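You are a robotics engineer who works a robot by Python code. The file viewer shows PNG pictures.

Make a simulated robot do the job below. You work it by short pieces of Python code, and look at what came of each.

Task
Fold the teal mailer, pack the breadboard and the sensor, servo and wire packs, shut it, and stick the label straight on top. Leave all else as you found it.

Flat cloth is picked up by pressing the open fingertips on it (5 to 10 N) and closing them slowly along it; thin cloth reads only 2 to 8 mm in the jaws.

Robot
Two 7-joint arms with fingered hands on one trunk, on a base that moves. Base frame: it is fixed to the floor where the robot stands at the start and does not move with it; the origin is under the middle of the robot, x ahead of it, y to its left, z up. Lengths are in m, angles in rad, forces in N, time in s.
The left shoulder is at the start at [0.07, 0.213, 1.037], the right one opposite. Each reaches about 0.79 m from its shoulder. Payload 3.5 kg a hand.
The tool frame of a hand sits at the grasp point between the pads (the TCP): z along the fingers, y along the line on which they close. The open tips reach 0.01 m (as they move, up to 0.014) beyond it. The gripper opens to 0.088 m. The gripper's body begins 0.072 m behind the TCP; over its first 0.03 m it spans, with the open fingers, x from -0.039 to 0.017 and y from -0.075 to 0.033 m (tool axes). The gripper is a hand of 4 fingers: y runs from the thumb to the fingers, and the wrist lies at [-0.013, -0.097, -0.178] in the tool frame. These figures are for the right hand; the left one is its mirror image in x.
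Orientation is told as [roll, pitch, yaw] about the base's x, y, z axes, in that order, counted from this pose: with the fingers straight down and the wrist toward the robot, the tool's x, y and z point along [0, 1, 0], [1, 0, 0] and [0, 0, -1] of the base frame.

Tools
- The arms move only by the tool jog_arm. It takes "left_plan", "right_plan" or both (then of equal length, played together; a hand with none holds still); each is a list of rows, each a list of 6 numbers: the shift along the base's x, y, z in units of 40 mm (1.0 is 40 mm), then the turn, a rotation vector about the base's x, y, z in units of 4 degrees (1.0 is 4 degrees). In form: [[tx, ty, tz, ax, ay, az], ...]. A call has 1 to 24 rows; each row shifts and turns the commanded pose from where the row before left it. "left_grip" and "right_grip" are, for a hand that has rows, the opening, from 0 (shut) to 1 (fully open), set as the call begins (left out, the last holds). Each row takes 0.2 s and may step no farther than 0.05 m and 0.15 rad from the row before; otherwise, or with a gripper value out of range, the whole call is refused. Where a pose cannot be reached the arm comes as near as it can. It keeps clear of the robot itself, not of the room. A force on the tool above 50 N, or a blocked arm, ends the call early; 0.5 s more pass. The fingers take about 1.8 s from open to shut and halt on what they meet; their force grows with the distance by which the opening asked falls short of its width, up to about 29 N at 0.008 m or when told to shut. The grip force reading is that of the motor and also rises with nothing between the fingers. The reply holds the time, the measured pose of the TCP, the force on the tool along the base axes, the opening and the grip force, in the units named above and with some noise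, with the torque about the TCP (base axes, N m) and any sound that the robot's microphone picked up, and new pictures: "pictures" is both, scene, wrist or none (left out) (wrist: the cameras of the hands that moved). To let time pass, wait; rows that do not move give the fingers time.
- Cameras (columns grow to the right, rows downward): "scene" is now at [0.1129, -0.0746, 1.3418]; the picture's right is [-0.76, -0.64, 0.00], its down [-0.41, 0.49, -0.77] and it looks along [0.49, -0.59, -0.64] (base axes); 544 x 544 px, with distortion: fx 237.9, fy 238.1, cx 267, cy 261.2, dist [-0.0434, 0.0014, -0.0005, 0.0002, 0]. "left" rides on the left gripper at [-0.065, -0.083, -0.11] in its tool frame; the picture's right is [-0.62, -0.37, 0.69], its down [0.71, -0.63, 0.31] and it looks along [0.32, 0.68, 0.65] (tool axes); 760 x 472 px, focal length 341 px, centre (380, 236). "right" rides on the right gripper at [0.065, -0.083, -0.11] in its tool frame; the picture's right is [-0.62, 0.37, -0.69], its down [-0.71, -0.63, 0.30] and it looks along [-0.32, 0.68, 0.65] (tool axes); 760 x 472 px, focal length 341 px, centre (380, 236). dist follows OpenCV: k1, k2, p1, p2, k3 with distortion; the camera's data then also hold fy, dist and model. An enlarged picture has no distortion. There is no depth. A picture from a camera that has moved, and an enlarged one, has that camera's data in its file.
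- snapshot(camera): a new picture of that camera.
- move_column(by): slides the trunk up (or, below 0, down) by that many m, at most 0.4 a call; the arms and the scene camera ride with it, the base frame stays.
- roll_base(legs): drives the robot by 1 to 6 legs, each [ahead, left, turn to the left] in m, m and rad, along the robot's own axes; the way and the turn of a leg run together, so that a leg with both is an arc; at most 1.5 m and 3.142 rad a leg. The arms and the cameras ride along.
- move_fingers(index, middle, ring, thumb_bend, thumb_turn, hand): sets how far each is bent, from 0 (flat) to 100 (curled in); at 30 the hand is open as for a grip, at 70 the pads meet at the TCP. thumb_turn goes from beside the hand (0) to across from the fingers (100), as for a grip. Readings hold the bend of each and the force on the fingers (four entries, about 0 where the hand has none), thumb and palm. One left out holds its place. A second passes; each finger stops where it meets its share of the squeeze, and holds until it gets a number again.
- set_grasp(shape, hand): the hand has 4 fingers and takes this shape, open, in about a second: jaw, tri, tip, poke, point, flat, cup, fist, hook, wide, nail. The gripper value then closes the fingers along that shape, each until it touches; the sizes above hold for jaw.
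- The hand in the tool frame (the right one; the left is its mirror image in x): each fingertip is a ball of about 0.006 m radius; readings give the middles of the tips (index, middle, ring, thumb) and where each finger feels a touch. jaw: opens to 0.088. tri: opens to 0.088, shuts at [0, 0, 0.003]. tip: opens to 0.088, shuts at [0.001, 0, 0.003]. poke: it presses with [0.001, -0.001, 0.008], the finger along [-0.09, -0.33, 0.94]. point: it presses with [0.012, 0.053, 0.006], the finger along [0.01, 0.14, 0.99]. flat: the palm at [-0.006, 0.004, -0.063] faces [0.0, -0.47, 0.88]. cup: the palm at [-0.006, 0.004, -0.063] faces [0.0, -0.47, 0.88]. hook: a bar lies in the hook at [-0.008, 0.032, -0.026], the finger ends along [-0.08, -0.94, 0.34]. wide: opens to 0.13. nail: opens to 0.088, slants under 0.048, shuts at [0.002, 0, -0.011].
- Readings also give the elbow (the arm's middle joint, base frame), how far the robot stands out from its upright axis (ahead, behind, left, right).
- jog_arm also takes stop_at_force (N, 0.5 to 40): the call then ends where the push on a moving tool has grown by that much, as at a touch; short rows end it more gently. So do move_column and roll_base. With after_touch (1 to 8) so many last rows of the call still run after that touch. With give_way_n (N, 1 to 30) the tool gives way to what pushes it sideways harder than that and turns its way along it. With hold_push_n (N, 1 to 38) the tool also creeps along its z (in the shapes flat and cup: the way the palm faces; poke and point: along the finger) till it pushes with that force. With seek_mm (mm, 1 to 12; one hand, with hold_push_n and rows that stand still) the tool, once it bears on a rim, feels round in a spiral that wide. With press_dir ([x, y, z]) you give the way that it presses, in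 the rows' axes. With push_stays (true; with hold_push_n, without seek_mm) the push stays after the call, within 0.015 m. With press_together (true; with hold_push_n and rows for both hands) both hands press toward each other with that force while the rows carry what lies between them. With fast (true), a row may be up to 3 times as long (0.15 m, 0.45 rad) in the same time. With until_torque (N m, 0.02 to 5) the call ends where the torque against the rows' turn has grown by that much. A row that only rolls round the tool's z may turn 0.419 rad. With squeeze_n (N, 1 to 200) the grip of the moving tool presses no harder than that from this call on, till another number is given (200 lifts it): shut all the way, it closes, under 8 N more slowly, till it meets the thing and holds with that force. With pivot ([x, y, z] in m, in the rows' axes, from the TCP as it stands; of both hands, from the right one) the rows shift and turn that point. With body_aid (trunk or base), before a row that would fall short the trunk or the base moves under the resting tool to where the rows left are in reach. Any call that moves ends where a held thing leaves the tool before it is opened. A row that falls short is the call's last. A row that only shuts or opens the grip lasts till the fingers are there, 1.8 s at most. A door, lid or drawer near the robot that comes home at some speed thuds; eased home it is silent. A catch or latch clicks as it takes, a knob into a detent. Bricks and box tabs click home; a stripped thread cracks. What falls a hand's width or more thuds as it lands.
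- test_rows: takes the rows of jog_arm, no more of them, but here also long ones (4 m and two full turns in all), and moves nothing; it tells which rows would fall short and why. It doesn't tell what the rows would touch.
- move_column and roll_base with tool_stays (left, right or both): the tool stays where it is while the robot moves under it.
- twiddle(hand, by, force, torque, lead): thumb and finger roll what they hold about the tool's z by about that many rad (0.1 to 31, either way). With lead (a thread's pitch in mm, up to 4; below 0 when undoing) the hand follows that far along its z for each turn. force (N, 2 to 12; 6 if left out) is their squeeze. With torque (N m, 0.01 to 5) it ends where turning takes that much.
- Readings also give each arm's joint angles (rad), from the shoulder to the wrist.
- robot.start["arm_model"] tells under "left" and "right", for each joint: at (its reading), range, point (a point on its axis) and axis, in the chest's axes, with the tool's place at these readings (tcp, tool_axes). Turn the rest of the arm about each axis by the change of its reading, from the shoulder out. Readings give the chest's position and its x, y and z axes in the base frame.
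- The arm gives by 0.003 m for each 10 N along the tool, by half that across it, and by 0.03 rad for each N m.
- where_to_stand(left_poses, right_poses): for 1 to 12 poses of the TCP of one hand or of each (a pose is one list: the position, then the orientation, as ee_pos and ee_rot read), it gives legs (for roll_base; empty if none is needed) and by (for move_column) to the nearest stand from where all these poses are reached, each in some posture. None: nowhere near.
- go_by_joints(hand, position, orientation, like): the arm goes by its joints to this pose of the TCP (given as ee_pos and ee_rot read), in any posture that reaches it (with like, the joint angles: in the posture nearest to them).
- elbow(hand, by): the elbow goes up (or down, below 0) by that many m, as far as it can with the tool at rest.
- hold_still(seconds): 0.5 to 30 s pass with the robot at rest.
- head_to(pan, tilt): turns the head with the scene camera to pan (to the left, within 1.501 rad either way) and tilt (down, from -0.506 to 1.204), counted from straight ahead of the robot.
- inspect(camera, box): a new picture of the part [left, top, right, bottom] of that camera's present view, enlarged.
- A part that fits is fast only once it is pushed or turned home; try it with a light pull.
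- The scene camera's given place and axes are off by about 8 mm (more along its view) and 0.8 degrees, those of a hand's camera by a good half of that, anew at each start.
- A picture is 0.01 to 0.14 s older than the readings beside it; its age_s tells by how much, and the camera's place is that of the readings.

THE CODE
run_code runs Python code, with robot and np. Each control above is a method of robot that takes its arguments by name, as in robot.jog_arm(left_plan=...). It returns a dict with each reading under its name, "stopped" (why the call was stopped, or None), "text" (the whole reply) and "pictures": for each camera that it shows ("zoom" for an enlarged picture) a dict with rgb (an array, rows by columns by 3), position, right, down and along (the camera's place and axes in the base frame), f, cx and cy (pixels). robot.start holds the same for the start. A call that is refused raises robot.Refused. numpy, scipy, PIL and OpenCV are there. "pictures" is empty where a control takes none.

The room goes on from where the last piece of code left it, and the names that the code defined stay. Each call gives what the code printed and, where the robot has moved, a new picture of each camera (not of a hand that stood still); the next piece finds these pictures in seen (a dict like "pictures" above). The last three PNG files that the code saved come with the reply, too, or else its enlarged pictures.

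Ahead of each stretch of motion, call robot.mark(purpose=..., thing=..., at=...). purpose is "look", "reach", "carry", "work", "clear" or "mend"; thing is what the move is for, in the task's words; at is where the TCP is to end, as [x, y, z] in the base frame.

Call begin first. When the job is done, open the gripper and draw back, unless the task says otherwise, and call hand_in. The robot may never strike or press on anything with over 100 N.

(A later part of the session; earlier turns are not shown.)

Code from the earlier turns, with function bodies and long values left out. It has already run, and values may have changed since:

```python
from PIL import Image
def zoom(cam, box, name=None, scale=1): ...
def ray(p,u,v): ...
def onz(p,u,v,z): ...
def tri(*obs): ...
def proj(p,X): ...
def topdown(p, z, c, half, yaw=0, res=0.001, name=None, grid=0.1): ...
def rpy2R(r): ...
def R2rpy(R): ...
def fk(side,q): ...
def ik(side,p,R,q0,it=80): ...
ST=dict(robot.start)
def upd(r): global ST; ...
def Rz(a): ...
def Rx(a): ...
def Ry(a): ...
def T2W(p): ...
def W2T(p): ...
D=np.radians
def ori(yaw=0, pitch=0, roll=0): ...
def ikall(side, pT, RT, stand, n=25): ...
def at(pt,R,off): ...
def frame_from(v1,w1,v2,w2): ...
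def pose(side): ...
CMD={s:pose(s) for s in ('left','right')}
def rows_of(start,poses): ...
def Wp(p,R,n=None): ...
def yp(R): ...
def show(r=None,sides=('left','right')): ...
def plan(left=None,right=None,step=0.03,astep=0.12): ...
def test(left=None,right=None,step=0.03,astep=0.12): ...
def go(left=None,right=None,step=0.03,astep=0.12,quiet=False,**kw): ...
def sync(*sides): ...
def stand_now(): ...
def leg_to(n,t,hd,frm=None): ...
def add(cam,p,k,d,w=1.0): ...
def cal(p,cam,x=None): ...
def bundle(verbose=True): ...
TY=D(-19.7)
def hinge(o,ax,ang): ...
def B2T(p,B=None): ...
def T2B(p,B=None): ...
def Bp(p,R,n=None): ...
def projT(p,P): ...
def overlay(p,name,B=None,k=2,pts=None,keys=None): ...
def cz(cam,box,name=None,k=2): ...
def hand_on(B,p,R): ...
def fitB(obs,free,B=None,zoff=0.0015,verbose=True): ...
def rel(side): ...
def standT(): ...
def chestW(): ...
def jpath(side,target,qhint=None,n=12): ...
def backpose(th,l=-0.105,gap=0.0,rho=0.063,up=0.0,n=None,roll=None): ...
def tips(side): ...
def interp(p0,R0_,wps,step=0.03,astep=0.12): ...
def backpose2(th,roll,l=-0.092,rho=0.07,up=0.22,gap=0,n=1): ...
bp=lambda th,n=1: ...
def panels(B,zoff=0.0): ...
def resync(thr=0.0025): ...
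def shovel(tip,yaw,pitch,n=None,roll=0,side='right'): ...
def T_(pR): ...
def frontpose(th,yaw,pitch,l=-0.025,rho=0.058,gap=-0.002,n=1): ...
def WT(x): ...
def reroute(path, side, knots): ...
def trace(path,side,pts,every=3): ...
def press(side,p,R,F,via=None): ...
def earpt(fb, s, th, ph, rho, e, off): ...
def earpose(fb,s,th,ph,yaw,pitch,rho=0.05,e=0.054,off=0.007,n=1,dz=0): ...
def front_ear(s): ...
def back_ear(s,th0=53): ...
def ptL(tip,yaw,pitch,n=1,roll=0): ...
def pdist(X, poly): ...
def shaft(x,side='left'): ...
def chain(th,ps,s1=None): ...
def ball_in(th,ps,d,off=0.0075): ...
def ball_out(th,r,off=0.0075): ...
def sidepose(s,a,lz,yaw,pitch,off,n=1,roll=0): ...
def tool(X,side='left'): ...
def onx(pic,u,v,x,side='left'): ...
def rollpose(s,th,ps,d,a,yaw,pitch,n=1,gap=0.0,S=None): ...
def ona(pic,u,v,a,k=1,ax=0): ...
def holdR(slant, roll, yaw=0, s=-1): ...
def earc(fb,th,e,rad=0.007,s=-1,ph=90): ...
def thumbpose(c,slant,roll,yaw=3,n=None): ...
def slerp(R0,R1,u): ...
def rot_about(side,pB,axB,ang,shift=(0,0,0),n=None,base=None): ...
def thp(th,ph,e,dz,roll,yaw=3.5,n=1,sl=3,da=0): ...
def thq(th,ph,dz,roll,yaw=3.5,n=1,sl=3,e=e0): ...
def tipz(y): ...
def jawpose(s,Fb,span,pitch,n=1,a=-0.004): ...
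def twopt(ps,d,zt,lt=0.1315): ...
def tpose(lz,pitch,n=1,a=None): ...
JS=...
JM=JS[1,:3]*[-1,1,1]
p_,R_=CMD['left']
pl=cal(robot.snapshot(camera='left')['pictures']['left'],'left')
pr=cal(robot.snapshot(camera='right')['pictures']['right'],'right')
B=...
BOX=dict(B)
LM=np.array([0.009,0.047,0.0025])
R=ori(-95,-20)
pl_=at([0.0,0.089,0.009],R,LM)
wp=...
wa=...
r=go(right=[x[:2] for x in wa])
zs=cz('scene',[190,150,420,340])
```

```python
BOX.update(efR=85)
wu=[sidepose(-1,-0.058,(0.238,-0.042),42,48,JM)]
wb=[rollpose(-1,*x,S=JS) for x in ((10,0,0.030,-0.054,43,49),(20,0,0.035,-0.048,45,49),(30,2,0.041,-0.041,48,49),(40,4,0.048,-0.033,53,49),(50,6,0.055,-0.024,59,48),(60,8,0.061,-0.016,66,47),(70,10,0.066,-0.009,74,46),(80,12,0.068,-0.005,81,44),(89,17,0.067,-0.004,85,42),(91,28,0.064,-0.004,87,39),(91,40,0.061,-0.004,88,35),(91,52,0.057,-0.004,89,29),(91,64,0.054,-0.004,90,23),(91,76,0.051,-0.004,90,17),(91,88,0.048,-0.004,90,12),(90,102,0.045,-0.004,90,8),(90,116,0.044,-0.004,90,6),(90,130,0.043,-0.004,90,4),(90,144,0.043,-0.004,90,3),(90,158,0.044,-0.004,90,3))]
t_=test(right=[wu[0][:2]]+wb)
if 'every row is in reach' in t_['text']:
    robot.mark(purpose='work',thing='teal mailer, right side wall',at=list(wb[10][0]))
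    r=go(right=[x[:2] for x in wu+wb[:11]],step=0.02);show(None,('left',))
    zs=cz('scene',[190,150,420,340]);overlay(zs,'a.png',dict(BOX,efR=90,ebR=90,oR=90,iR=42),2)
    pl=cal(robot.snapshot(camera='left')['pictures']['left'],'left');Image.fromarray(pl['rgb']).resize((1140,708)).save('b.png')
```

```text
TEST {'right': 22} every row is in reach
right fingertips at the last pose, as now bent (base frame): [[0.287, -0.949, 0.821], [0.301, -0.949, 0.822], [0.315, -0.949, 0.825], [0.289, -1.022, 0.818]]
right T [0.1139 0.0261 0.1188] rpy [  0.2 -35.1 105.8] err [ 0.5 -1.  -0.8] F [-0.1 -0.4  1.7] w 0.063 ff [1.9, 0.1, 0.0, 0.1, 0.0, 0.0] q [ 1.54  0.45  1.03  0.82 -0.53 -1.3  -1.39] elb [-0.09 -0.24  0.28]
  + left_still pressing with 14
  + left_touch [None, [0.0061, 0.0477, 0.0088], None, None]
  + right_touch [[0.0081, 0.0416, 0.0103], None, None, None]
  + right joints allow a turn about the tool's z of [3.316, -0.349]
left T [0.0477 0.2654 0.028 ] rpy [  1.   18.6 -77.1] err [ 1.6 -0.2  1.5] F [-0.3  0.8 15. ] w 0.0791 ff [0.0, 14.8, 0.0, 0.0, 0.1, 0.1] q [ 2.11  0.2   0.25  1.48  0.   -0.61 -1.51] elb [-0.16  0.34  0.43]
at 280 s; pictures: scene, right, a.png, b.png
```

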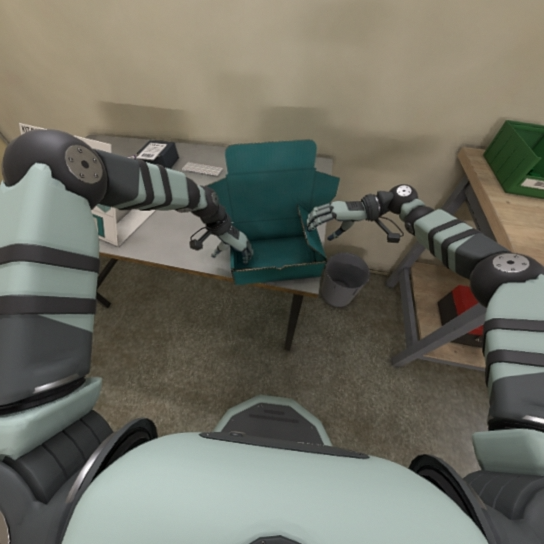

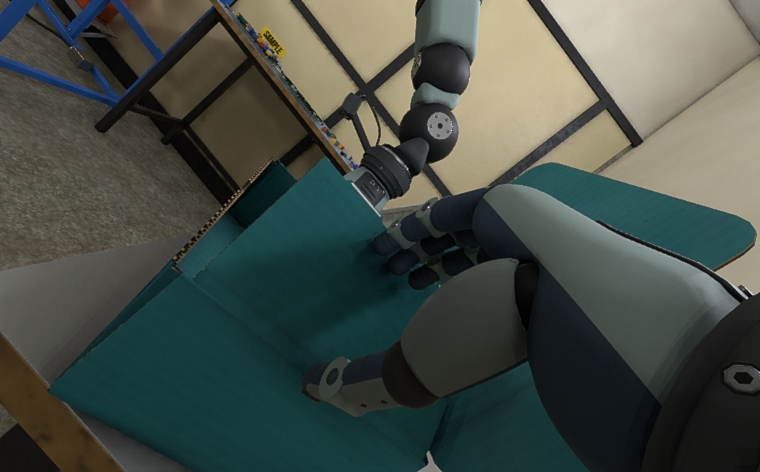

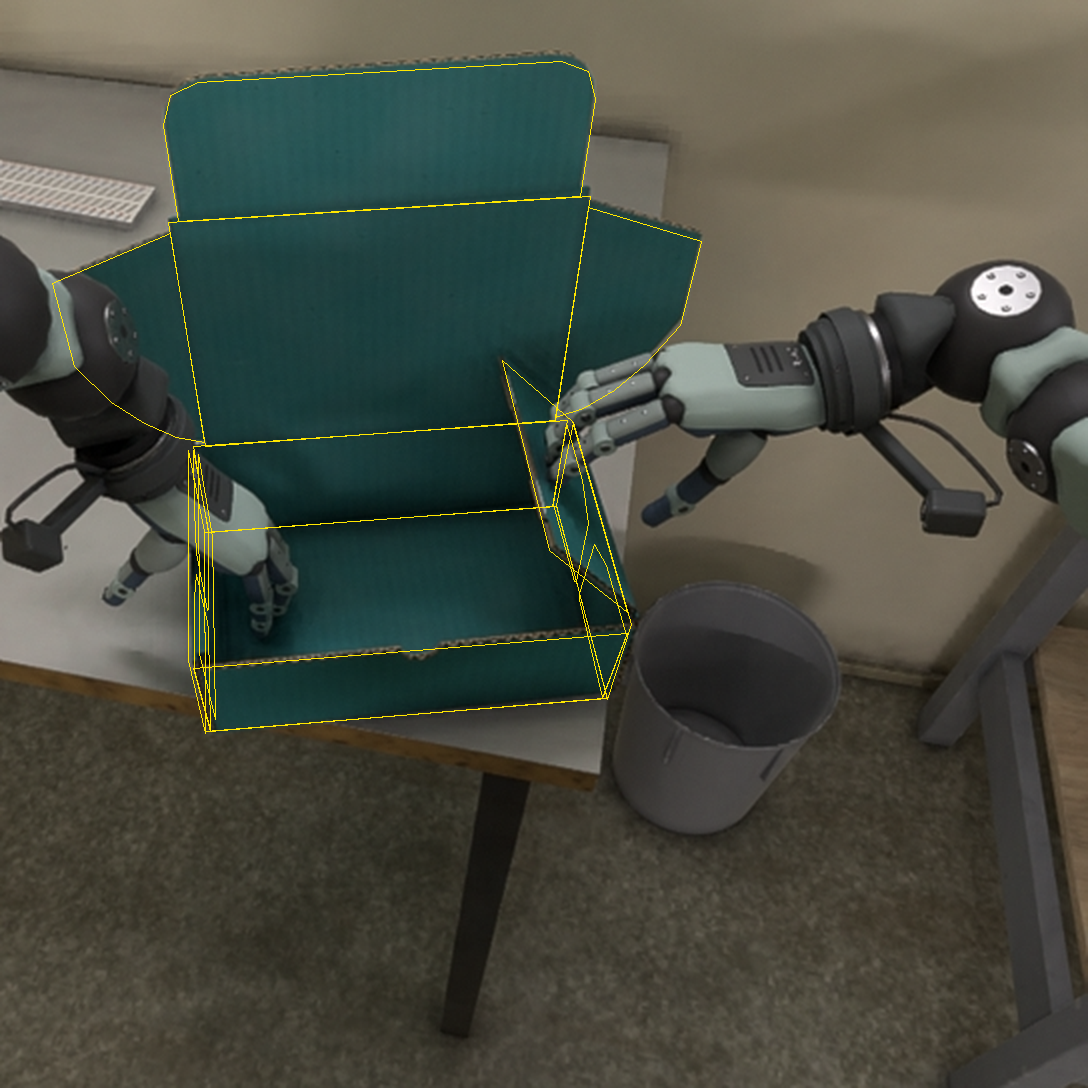

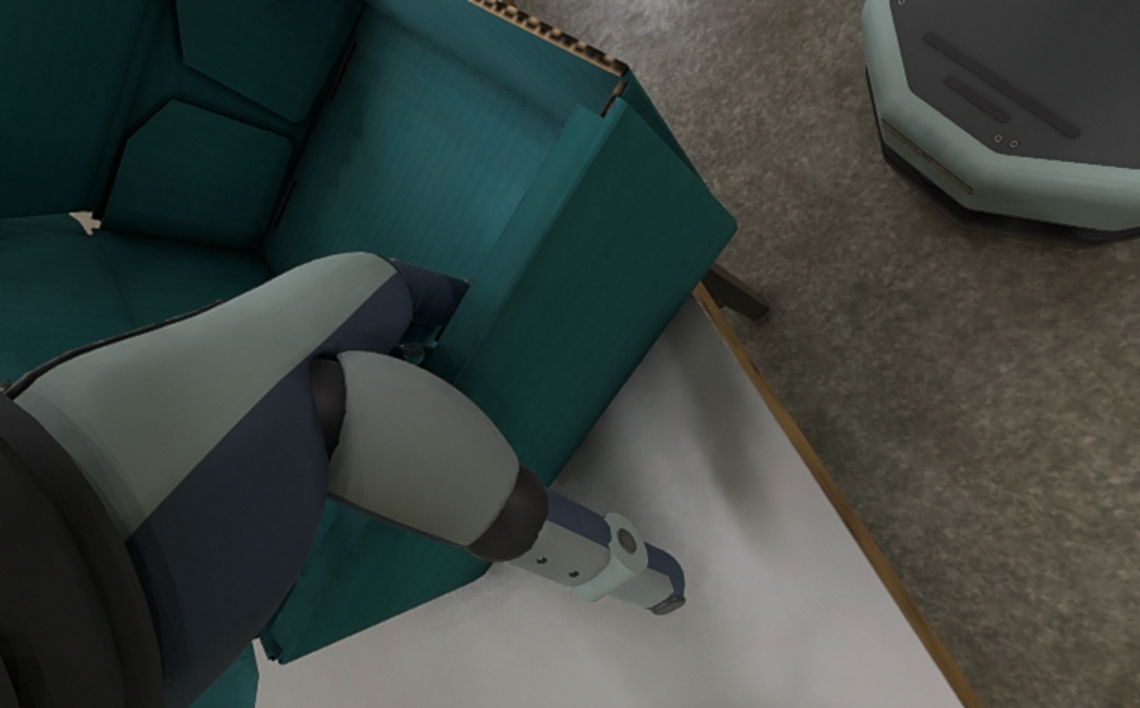

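```python
robot.mark(purpose='work',thing='teal mailer, right inner wall',at=list(wb[-1][0]))
r=go(right=[x[:2] for x in wb[11:19]],step=0.02)
print(tips('right'))
x=Bp([-0.001,-0.128,0.037],ori(90,2),4)
r=go(right=[x,x[:2]+(12,)],right_grip=0.0,squeeze_n=200);show(None,('left',))
print(ST['right_fingertips'],tips('right'))
zs=cz('scene',[190,150,420,340]);overlay(zs,'a.png',dict(BOX,efR=90,ebR=90,oR=90,iR=178),2)
pl=cal(robot.snapshot(camera='left')['pictures']['left'],'left');Image.fromarray(pl['rgb']).resize((1140,708)).save('b.png')
```

```text
right T [0.1158 0.0242 0.0528] rpy [  0.   -3.2 107.8] err [-0.2  1.5 -0.3] F [-0.5  2.7  1.5] w 0.0616 ff [1.2, 2.1, 0.0, 0.0, 0.0, 0.1] q [ 1.82  0.2   0.43  0.96 -0.43 -1.03 -1.46] elb [-0.08 -0.18  0.35]
  + left_still pressing with 14
  + left_touch [None, [0.0061, 0.049, 0.0081], None, None]
  + right_touch [[0.0051, 0.0328, 0.0066], [-0.0097, 0.0328, 0.0054], None, None]
  + right joints allow a turn about the tool's z of [2.967, -0.524]
[[-0.0179 -0.0831  0.0515]
 [-0.0031 -0.0845  0.0518]
 [ 0.0106 -0.0837  0.0553]
 [-0.0126 -0.1567  0.048 ]]
right T [0.1288 0.0218 0.0368] rpy [ -0.1  -2.4 107.9] err [-0.4  1.2 -0.2] F [0.  0.8 1.6] w 0.031 ff [1.1, 0.3, 0.6, 0.1, 0.3, 0.0] q [ 1.73  0.17  0.45  0.81 -0.42 -1.09 -1.47] elb [-0.08 -0.17  0.33]
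  + left_mean force [-0.15, -0.79, 14.29]
  + left_still pressing with 14
  + left_touch [None, [0.006, 0.0483, 0.0087], None, None]
  + right_mean force [-0.56, 1.45, 1.67]
  + right_touch [[0.0057, 0.0331, 0.0053], [-0.0087, 0.0333, 0.006], [-0.0234, 0.0319, 0.0027], None]
  + right joints allow a turn about the tool's z of [2.967, -0.349]
left T [0.0471 0.2659 0.0277] rpy [  1.1  18.6 -77. ] err [1.  0.2 1.2] F [-0.3 -1.3 13.5] w 0.0792 ff [0.0, 13.9, 0.0, 0.1, 0.0, 0.0] q [ 2.11  0.2   0.25  1.48  0.   -0.61 -1.51] elb [-0.16  0.34  0.43]
[[0.0052, 0.0372, 0.0034], [-0.0089, 0.0383, 0.0023], [-0.0233, 0.0369, -0.0005], [0.0007, -0.007, 0.0025]] [[-0.0062 -0.0894  0.035 ]
 [ 0.0079 -0.0883  0.0361]
 [ 0.0223 -0.0898  0.0389]
 [-0.0017 -0.1336  0.034 ]]
at 286 s; pictures: scene, right, a.png, b.png
```

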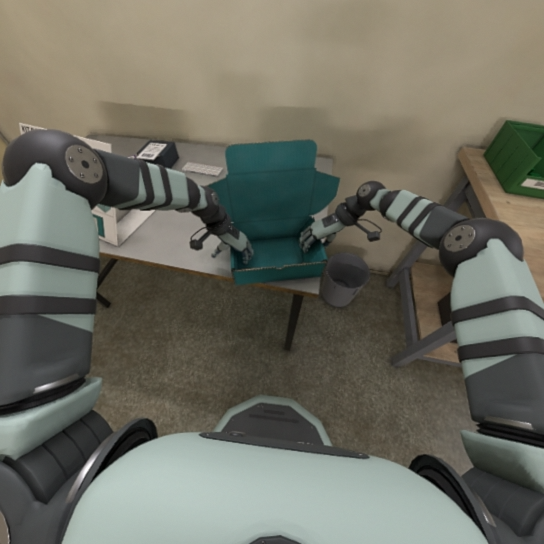

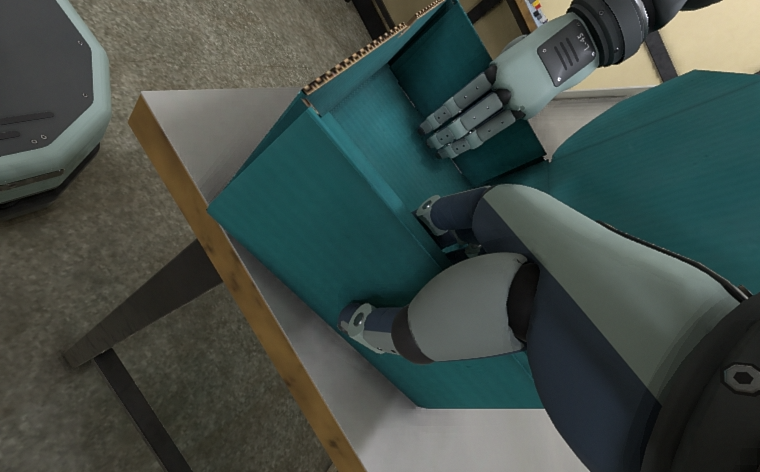

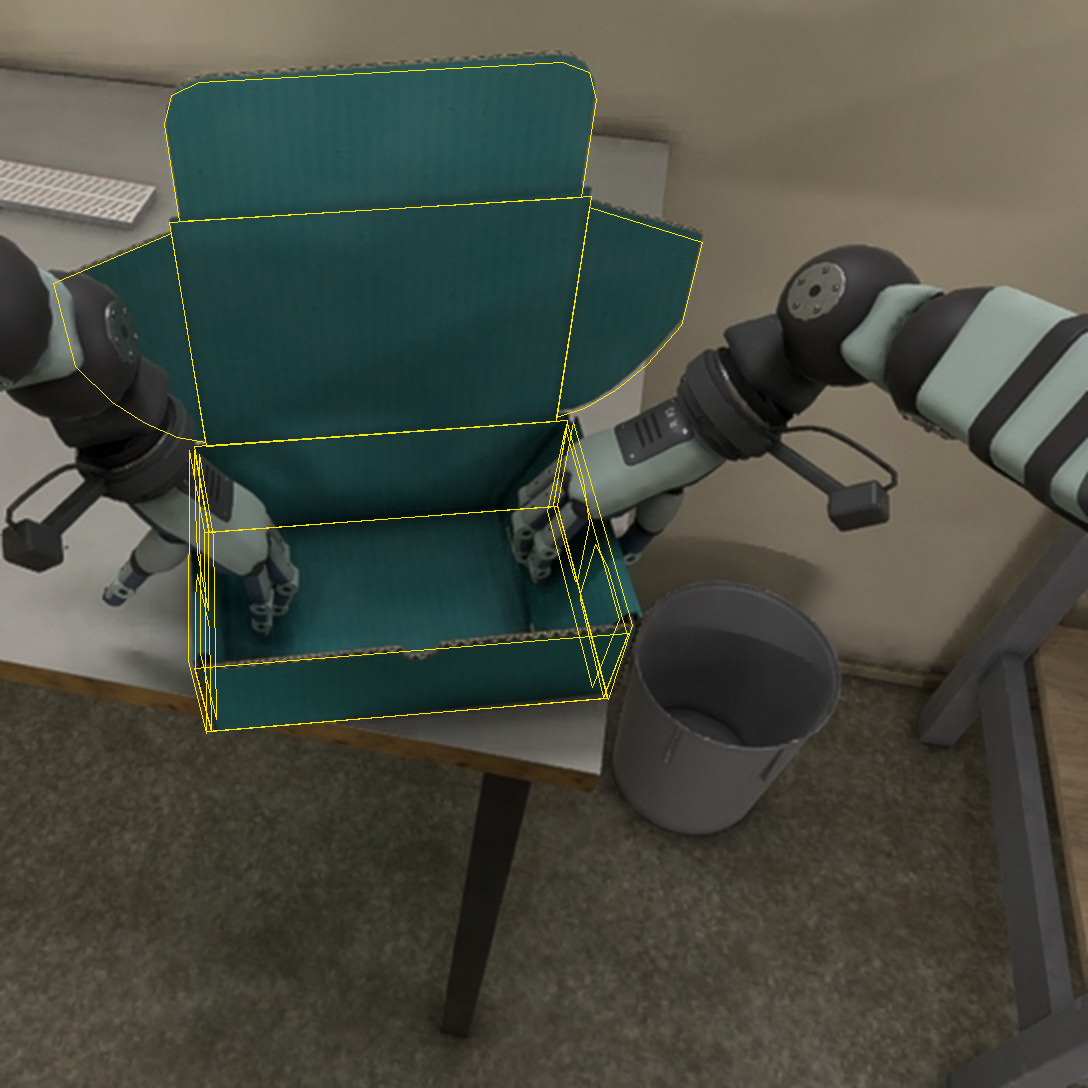

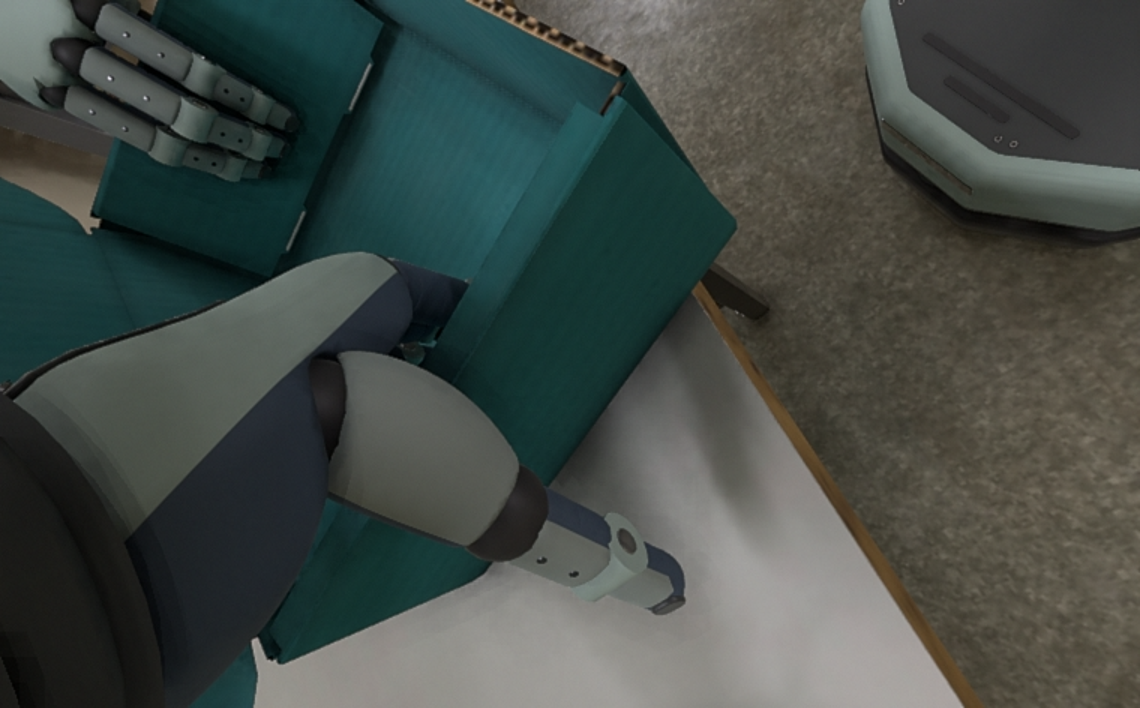

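```python
x=Bp([-0.001,-0.130,0.036],ori(90,3),6);x2=Bp([-0.001,-0.131,0.035],ori(90,10),7)
r=go(right=[x,x2,x2[:2]+(3,)]);show(None,('left',))
print(ST['right_fingertips'],tips('right'))
zs=cz('scene',[270,205,360,295],'a.png',2)
zl=cz('left',[0,0,330,205],'b.png',1.5)
```

```text
right T [0.1312 0.0188 0.0327] rpy [  0.2  -8.8 107.7] err [ 1.   1.1 -2.3] F [ 0.1 -2.7  0.4] w 0.0104 ff [18.6, 3.1, 2.9, 0.1, 28.4, 0.0] q [ 1.63  0.22  0.57  0.71 -0.44 -1.18 -1.48] elb [-0.08 -0.18  0.3 ]
  + left_mean force [1.24, 5.18, 15.84]
  + left_still pressing with 14
  + left_touch [None, [0.0069, 0.0481, 0.0107], None, None]
  + right_mean force [0.11, -1.9, -0.17]
  + right_touch [[0.0082, 0.0249, -0.0445], [-0.008, 0.0194, 0.0022], [-0.0221, 0.0185, -0.0011], [-0.0004, 0.0094, 0.0004]]
  + right joints allow a turn about the tool's z of [2.967, -0.175]
left T [0.0482 0.2696 0.028 ] rpy [  0.6  18.8 -76.7] err [2.1 3.9 1.5] F [-0.6  6.2 16. ] w 0.0791 ff [0.0, 15.0, 0.0, 0.1, 0.1, 0.0] q [ 2.12  0.2   0.25  1.48  0.   -0.62 -1.5 ] elb [-0.16  0.34  0.44]
[[0.0047, 0.0205, 0.0031], [-0.0089, 0.0228, 0.0023], [-0.0231, 0.0234, -0.0006], [0.0001, 0.0059, 0.0014]] [[-0.0043 -0.1095  0.0328]
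 [ 0.0093 -0.1074  0.0339]
 [ 0.0235 -0.1073  0.0368]
 [ 0.0002 -0.1242  0.0322]]
at 289 s; pictures: scene, right, left, a.png, b.png
```

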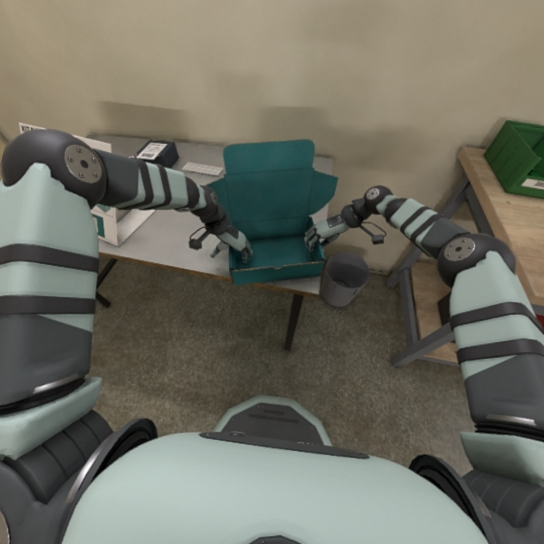

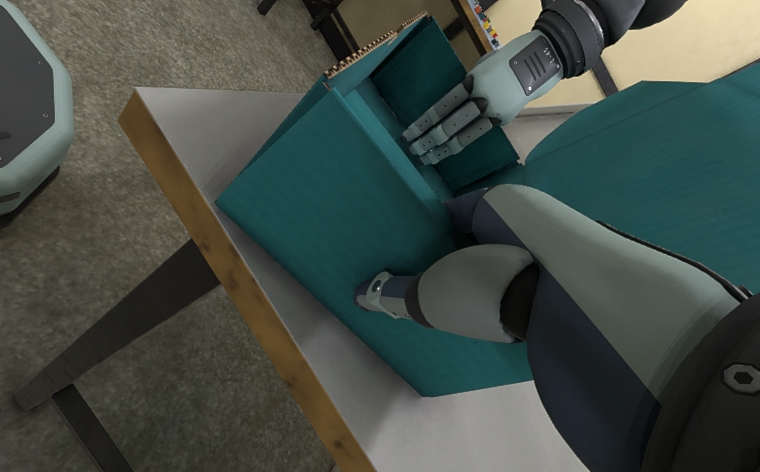

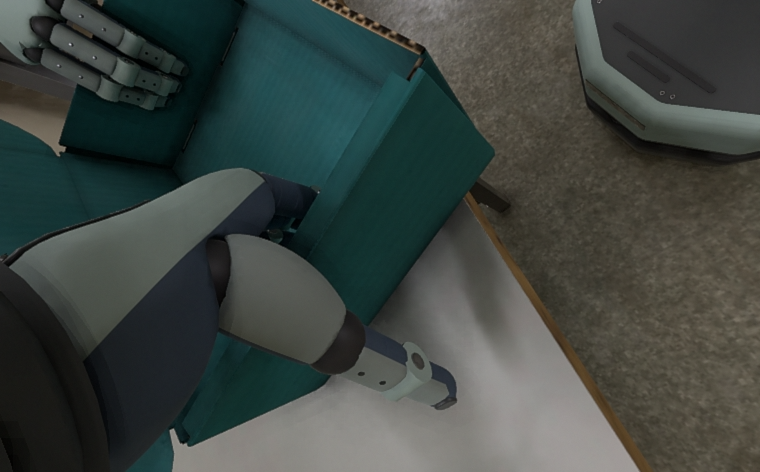

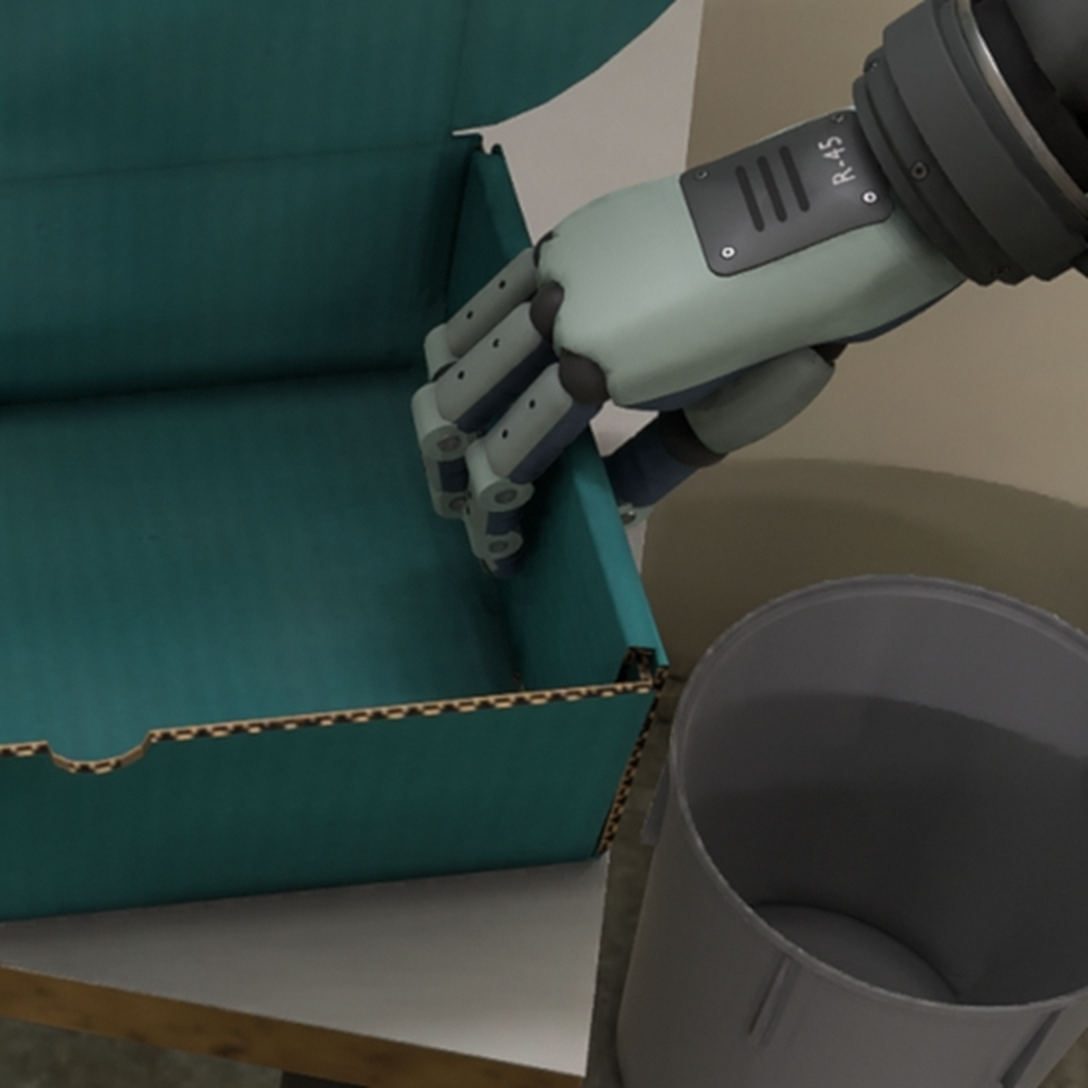

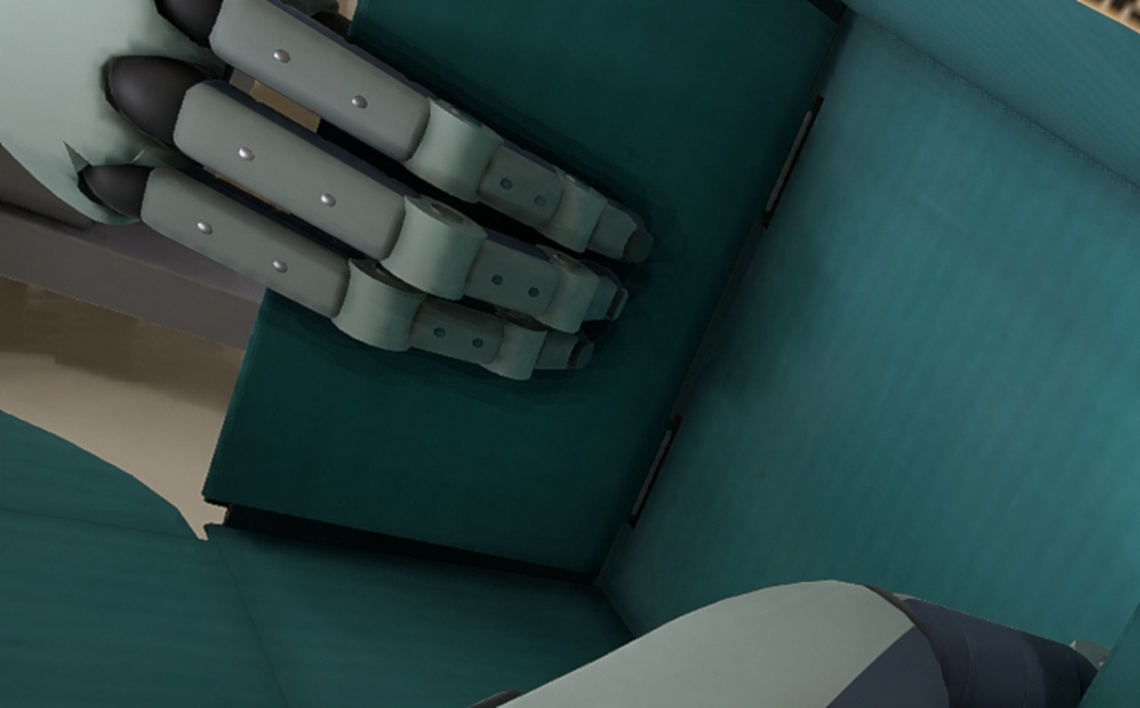

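```python
x=rot_about('right',[0,-0.116,0.033],[1,0,0],-8,(0,0,-0.003),n=3)
print(yp(Rz(-TY)@x[1]))
robot.mark(purpose='work',thing='teal mailer, right wall tabs',at=list(x[0]+[0,0,-0.012]))
r=go(right=[x],squeeze_n=11)
if 'heard' not in r or str(r['heard']).count('click')<2:
    x2=(x[0]+[0,0,-0.015],x[1],6)
    r=go(right=[x2],stop_at_force=16);show(None,('left',))
print(ST['right_fingertips'],tips('right'))
zs=cz('scene',[190,150,370,310],'a.png',2)
zl=cz('left',[0,0,330,205],'b.png',1.5)
```

```text
[  0.   -2.  107.9]
right T [0.131  0.0189 0.0334] rpy [ -0.3  -2.1 107.6] err [ 0.9  0.7 -0.7] F [ 0.5 -6.1  1.5] w 0.0111 ff [3.5, 0.0, 1.1, 0.0, 9.4, 0.0] q [ 1.73  0.18  0.44  0.8  -0.42 -1.09 -1.46] elb [-0.08 -0.17  0.33]
  + left_still pressing with 14
  + left_touch [None, [0.0078, 0.0481, 0.0107], None, None]
  + right_touch [[0.0049, 0.018, 0.0035], None, [-0.0232, 0.0191, -0.0004], [0.0003, 0.01, 0.0014]]
  + right joints allow a turn about the tool's z of [2.967, -0.349]
right T [0.1316 0.0196 0.0243] rpy [ -0.6  -2.5 107.6] err [1.6 1.5 5.2] F [ 1.6 -4.8 10.3] w 0.0111 ff [4.3, 0.0, 1.1, 0.0, 10.0, 0.1] q [ 1.69  0.17  0.45  0.77 -0.43 -1.09 -1.48] elb [-0.08 -0.17  0.32]
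  + left_still pressing with 14
  + left_touch [None, [0.0066, 0.0492, 0.0094], None, None]
  + right_touch [[0.0054, 0.0181, 0.0017], None, [-0.0236, 0.0189, -0.0002], [-0.0004, 0.0091, 0.0005]]
  + right joints allow a turn about the tool's z of [2.967, -0.175]
  + heard click, click
left T [0.0469 0.2688 0.0277] rpy [  0.8  19.  -76.8] err [0.8 3.1 1.2] F [ 0.6  5.7 14.5] w 0.079 ff [0.1, 14.2, 0.1, 0.1, 0.0, 0.0] q [ 2.11  0.2   0.25  1.47  0.   -0.62 -1.5 ] elb [-0.16  0.34  0.43]
[[0.005, 0.0215, 0.0035], [-0.0086, 0.025, 0.0029], [-0.0231, 0.0241, 0.0004], [-0.0002, 0.0053, 0.0016]] [[-0.0039 -0.108   0.0217]
 [ 0.0098 -0.1046  0.0226]
 [ 0.0242 -0.1057  0.0252]
 [ 0.0012 -0.1243  0.0229]]
at 292 s; pictures: scene, right, a.png, b.png
```

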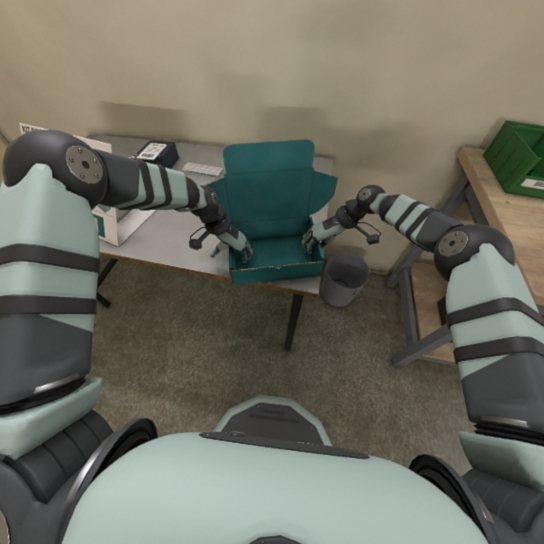

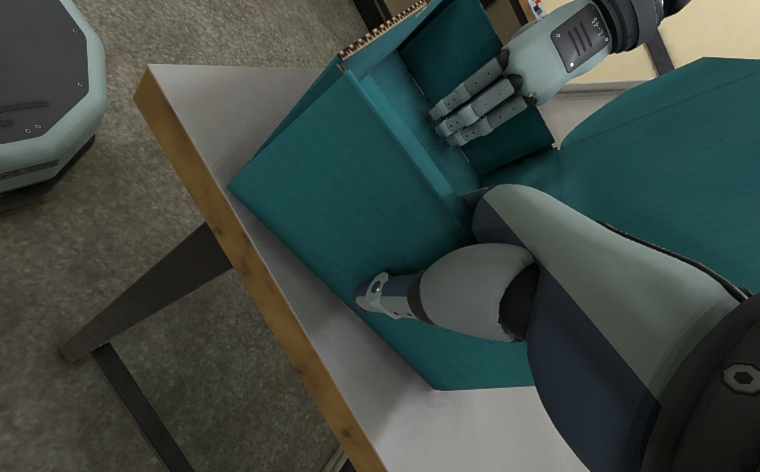

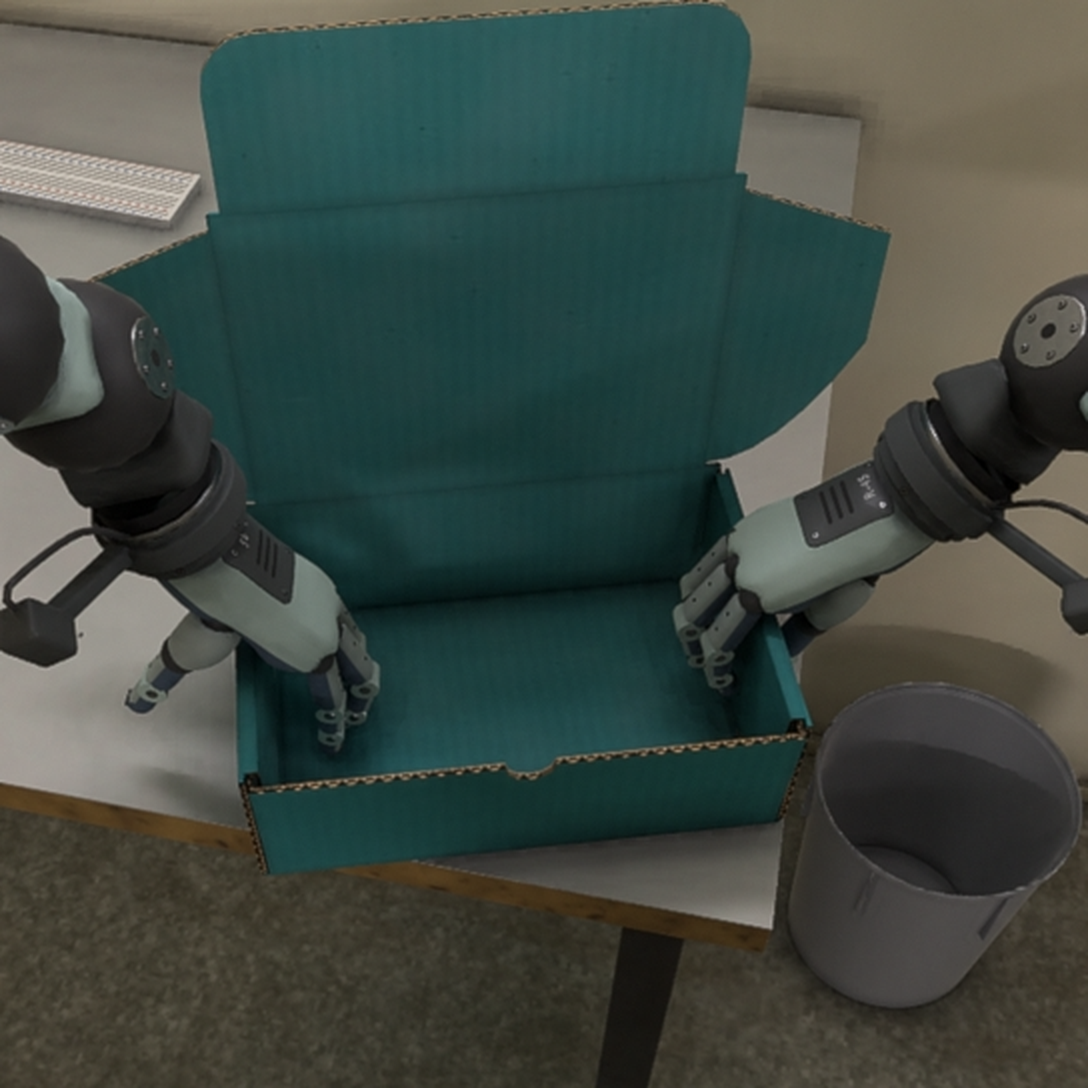

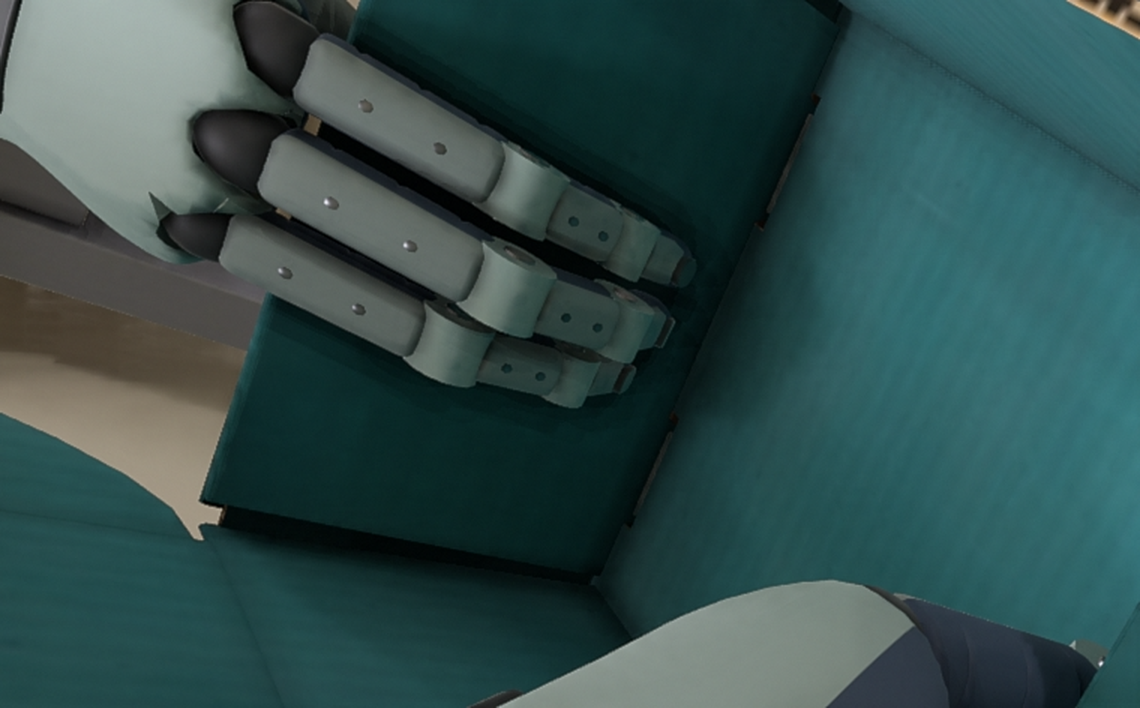

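```python
B=fitB([(zs,2,'flR',5,(890,234)),(zs,2,'f',3,(803,735)),(zs,2,'f',2,(252,790)),(zs,2,'base',1,(267,873)),(zs,2,'base',0,(783,820)),(zs,2,'lid',2,(208,215)),(zs,2,'lid',3,(747,174))],['n','t','yaw','f','b'],dict(BOX,oR=90,iR=180,efR=90,ebR=90),zoff=0)
BOX=dict(B);BOX['t']+=0.001
sync('left','right')
xl=Bp([-0.004,0.124,0.040],ori(-90,0),5)
xr=(CMD['right'][0]+[0,0,0.006],CMD['right'][1],5)
robot.mark(purpose='reach',thing='teal mailer, left wall',at=list(xl[0]))
r=go(left=[Bp(T2B(W2T(CMD['left'][0]))+[0,0,0.012],Rz(-D(BOX['yaw'])-TY)@CMD['left'][1],2),xl],right=[xr],quiet=True)
r=go(left=[xl[:2]+(1,)],left_grip=0.0,squeeze_n=10);show(None,('right',))
print(ST['left_fingertips'],tips('left'),tips('right'))
```

```text
fit {'n': 0.0936, 't': 0.1451, 'yaw': 19.2308, 'f': 86.8153, 'b': 85.6939} res [-0.7 -0.8  1.2 -0.2 -0.  -0.2 -0.1  0.2 -1.8  0.3  1.   0.3  0.2  0.6]
left T [0.0469 0.2631 0.0337] rpy [ -0.5   0.9 -71.3] err [-2.1  1.2 -6.3] F [-0.3 -1.7  0.4] w 0.0079 ff [4.2, 2.3, 1.1, 0.0, 7.1, 0.0] q [ 2.08  0.45  0.32  1.53 -0.16 -0.57 -1.5 ] elb [-0.18  0.41  0.41]
  + left_mean force [-0.01, -0.51, 0.18]
  + left_touch [[-0.0046, 0.0071, 0.0032], [0.0095, 0.0076, 0.0028], [0.0228, 0.007, 0.0003], [0.0007, -0.003, 0.002]]
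  + right_mean force [0.51, 1.12, 2.22]
  + right_touch [[0.0045, 0.0189, 0.0034], [-0.0089, 0.0185, 0.002], [-0.0227, 0.019, -0.0017], [-0.0001, 0.0097, 0.0009]]
  + left joints allow a turn about the tool's z of [2.793, -3.142]
right T [0.1312 0.0216 0.0247] rpy [ -0.1  -2.2 107.8] err [-0.5  2.  -5.6] F [1.3 0.9 2.3] w 0.0108 ff [5.5, 1.2, 1.1, 0.0, 6.8, 0.0] q [ 1.7   0.17  0.44  0.79 -0.43 -1.08 -1.47] elb [-0.08 -0.17  0.32]
[[-0.0048, 0.0121, 0.0028], [0.0095, 0.0113, 0.0028], [0.0234, 0.011, -0.0007], [0.0, -0.0077, 0.0019]] [[-0.0105  0.1138  0.0307]
 [ 0.0038  0.1145  0.0306]
 [ 0.0177  0.1146  0.034 ]
 [-0.0055  0.1336  0.0319]] [[-0.01   -0.1082  0.022 ]
 [ 0.0041 -0.106   0.0231]
 [ 0.0184 -0.1068  0.0278]
 [-0.0052 -0.1246  0.0233]]
at 297 s; pictures: scene, left
```

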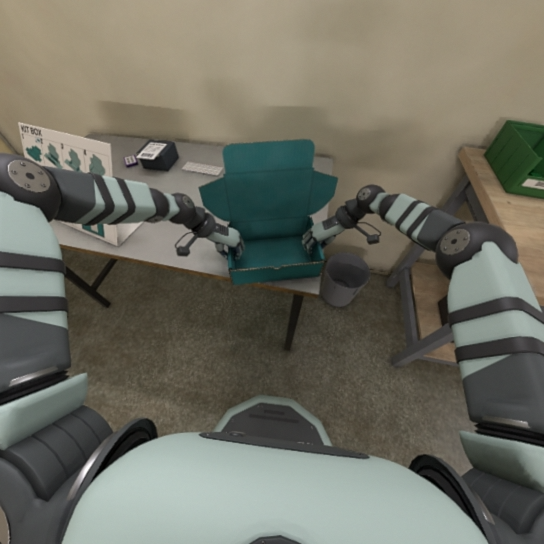

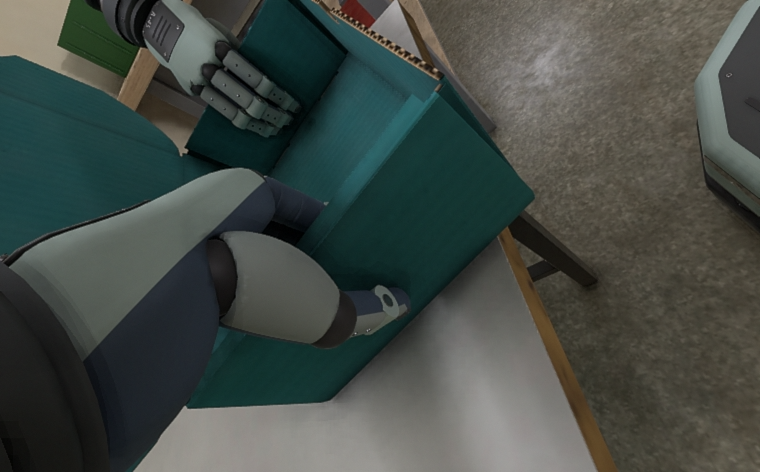

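```python
sync('left','right')
c0=B2T([0,0.004,0]);c1=np.array([0.125,0.17,0]);dy=6-BOX['yaw']
def carry(x,u):
    Q=Rz(D(dy*u));pT,RT=WT(x);return Wp(c0+(c1-c0)*u+Q@(pT-c0)+[0,0,0.001*min(1,3*u)],Q@RT,1)
us=(0.08,0.22,0.4,0.6,0.78,0.92,1.0)
wl=[carry(CMD['left'],u) for u in us];wr=[carry(CMD['right'],u) for u in us]
test(left=wl,right=wr)
robot.mark(purpose='carry',thing='teal mailer',at=list(wr[-1][0]))
r=go(left=wl,right=wr)
BOX.update(n=0.125,t=0.17,yaw=6)
robot.mark(purpose='clear',thing='teal mailer',at=list(wr[-1][0]+[0,0,0.1]))
r=go(left=[CMD['left']+(3,)],right=[CMD['right']+(3,)],left_grip=0.36,right_grip=0.55,squeeze_n=200)
print(tips('left'),tips('right'))
zs=cz('scene',[170,130,380,310]);overlay(zs,'a.png',BOX,2)
```

```text
TEST {'left': 7, 'right': 7} every row is in reach
left fingertips at the last pose, as now bent (base frame): [[0.365, -0.734, 0.811], [0.378, -0.737, 0.811], [0.392, -0.741, 0.814], [0.374, -0.718, 0.813]]
right fingertips at the last pose, as now bent (base frame): [[0.31, -0.95, 0.803], [0.324, -0.952, 0.804], [0.338, -0.955, 0.807], [0.311, -0.968, 0.805]]
left T [0.1073 0.2899 0.0345] rpy [ -0.7   0.8 -84.3] err [ 0.6 -0.7 -0.2] F [-1.2  0.6  0.3] w 0.0078 ff [4.6, 2.5, 1.3, 0.1, 9.4, 0.0] q [ 1.81  0.36  0.4   0.94 -0.27 -1.04 -1.57] elb [-0.15  0.38  0.35]
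right T [0.1312 0.0357 0.0267] rpy [-0.2 -1.9 94.5] err [-2.3 -0.4  1. ] F [ 0.8 -1.3  0.1] w 0.0109 ff [4.5, 0.7, 0.6, 0.1, 6.9, 0.0] q [ 1.81  0.2   0.46  1.02 -0.27 -0.82 -1.42] elb [-0.08 -0.18  0.35]
  + left_touch [[-0.0051, 0.0056, 0.0031], [0.0091, 0.0069, 0.003], [0.0225, 0.0072, 0.0004], [0.0002, -0.0032, 0.0024]]
  + right_touch [[0.0035, 0.0183, 0.0028], [-0.009, 0.0187, 0.0021], [-0.0231, 0.0184, -0.0008], [-0.0006, 0.0086, 0.0007]]
  + left joints allow a turn about the tool's z of [0.349, -2.967]
  + right joints allow a turn about the tool's z of [2.618, -0.524]
left T [0.1076 0.2885 0.0347] rpy [ -0.7   0.8 -84.3] err [ 0.9 -2.1  0. ] F [-1.   0.3 -0.3] w 0.0463 ff [0.1, 0.0, 0.1, 0.0, 0.0, 0.0] q [ 1.82  0.36  0.4   0.94 -0.27 -1.03 -1.57] elb [-0.15  0.38  0.35]
right T [0.1314 0.0359 0.0271] rpy [-0.2 -2.1 94.6] err [-2.  -0.2  1.4] F [-0.9  0.   0.8] w 0.0479 ff [0.0, 0.0, 0.1, 0.1, 0.1, 0.0] q [ 1.81  0.2   0.46  1.02 -0.27 -0.82 -1.42] elb [-0.08 -0.18  0.35]
  + left_mean force [0.1, 0.29, -0.34]
  + right_mean force [0.15, -0.21, 0.1]
  + left joints allow a turn about the tool's z of [0.349, -2.967]
  + right joints allow a turn about the tool's z of [2.618, -0.524]
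[[-0.0097  0.0893  0.031 ]
 [ 0.0049  0.0908  0.0314]
 [ 0.0179  0.0896  0.0337]
 [-0.0048  0.1496  0.0336]] [[-0.0124 -0.1042  0.0251]
 [ 0.0019 -0.1042  0.0255]
 [ 0.0165 -0.1035  0.0283]
 [-0.0089 -0.165   0.0232]]
at 303 s; pictures: scene, right, left, a.png
```

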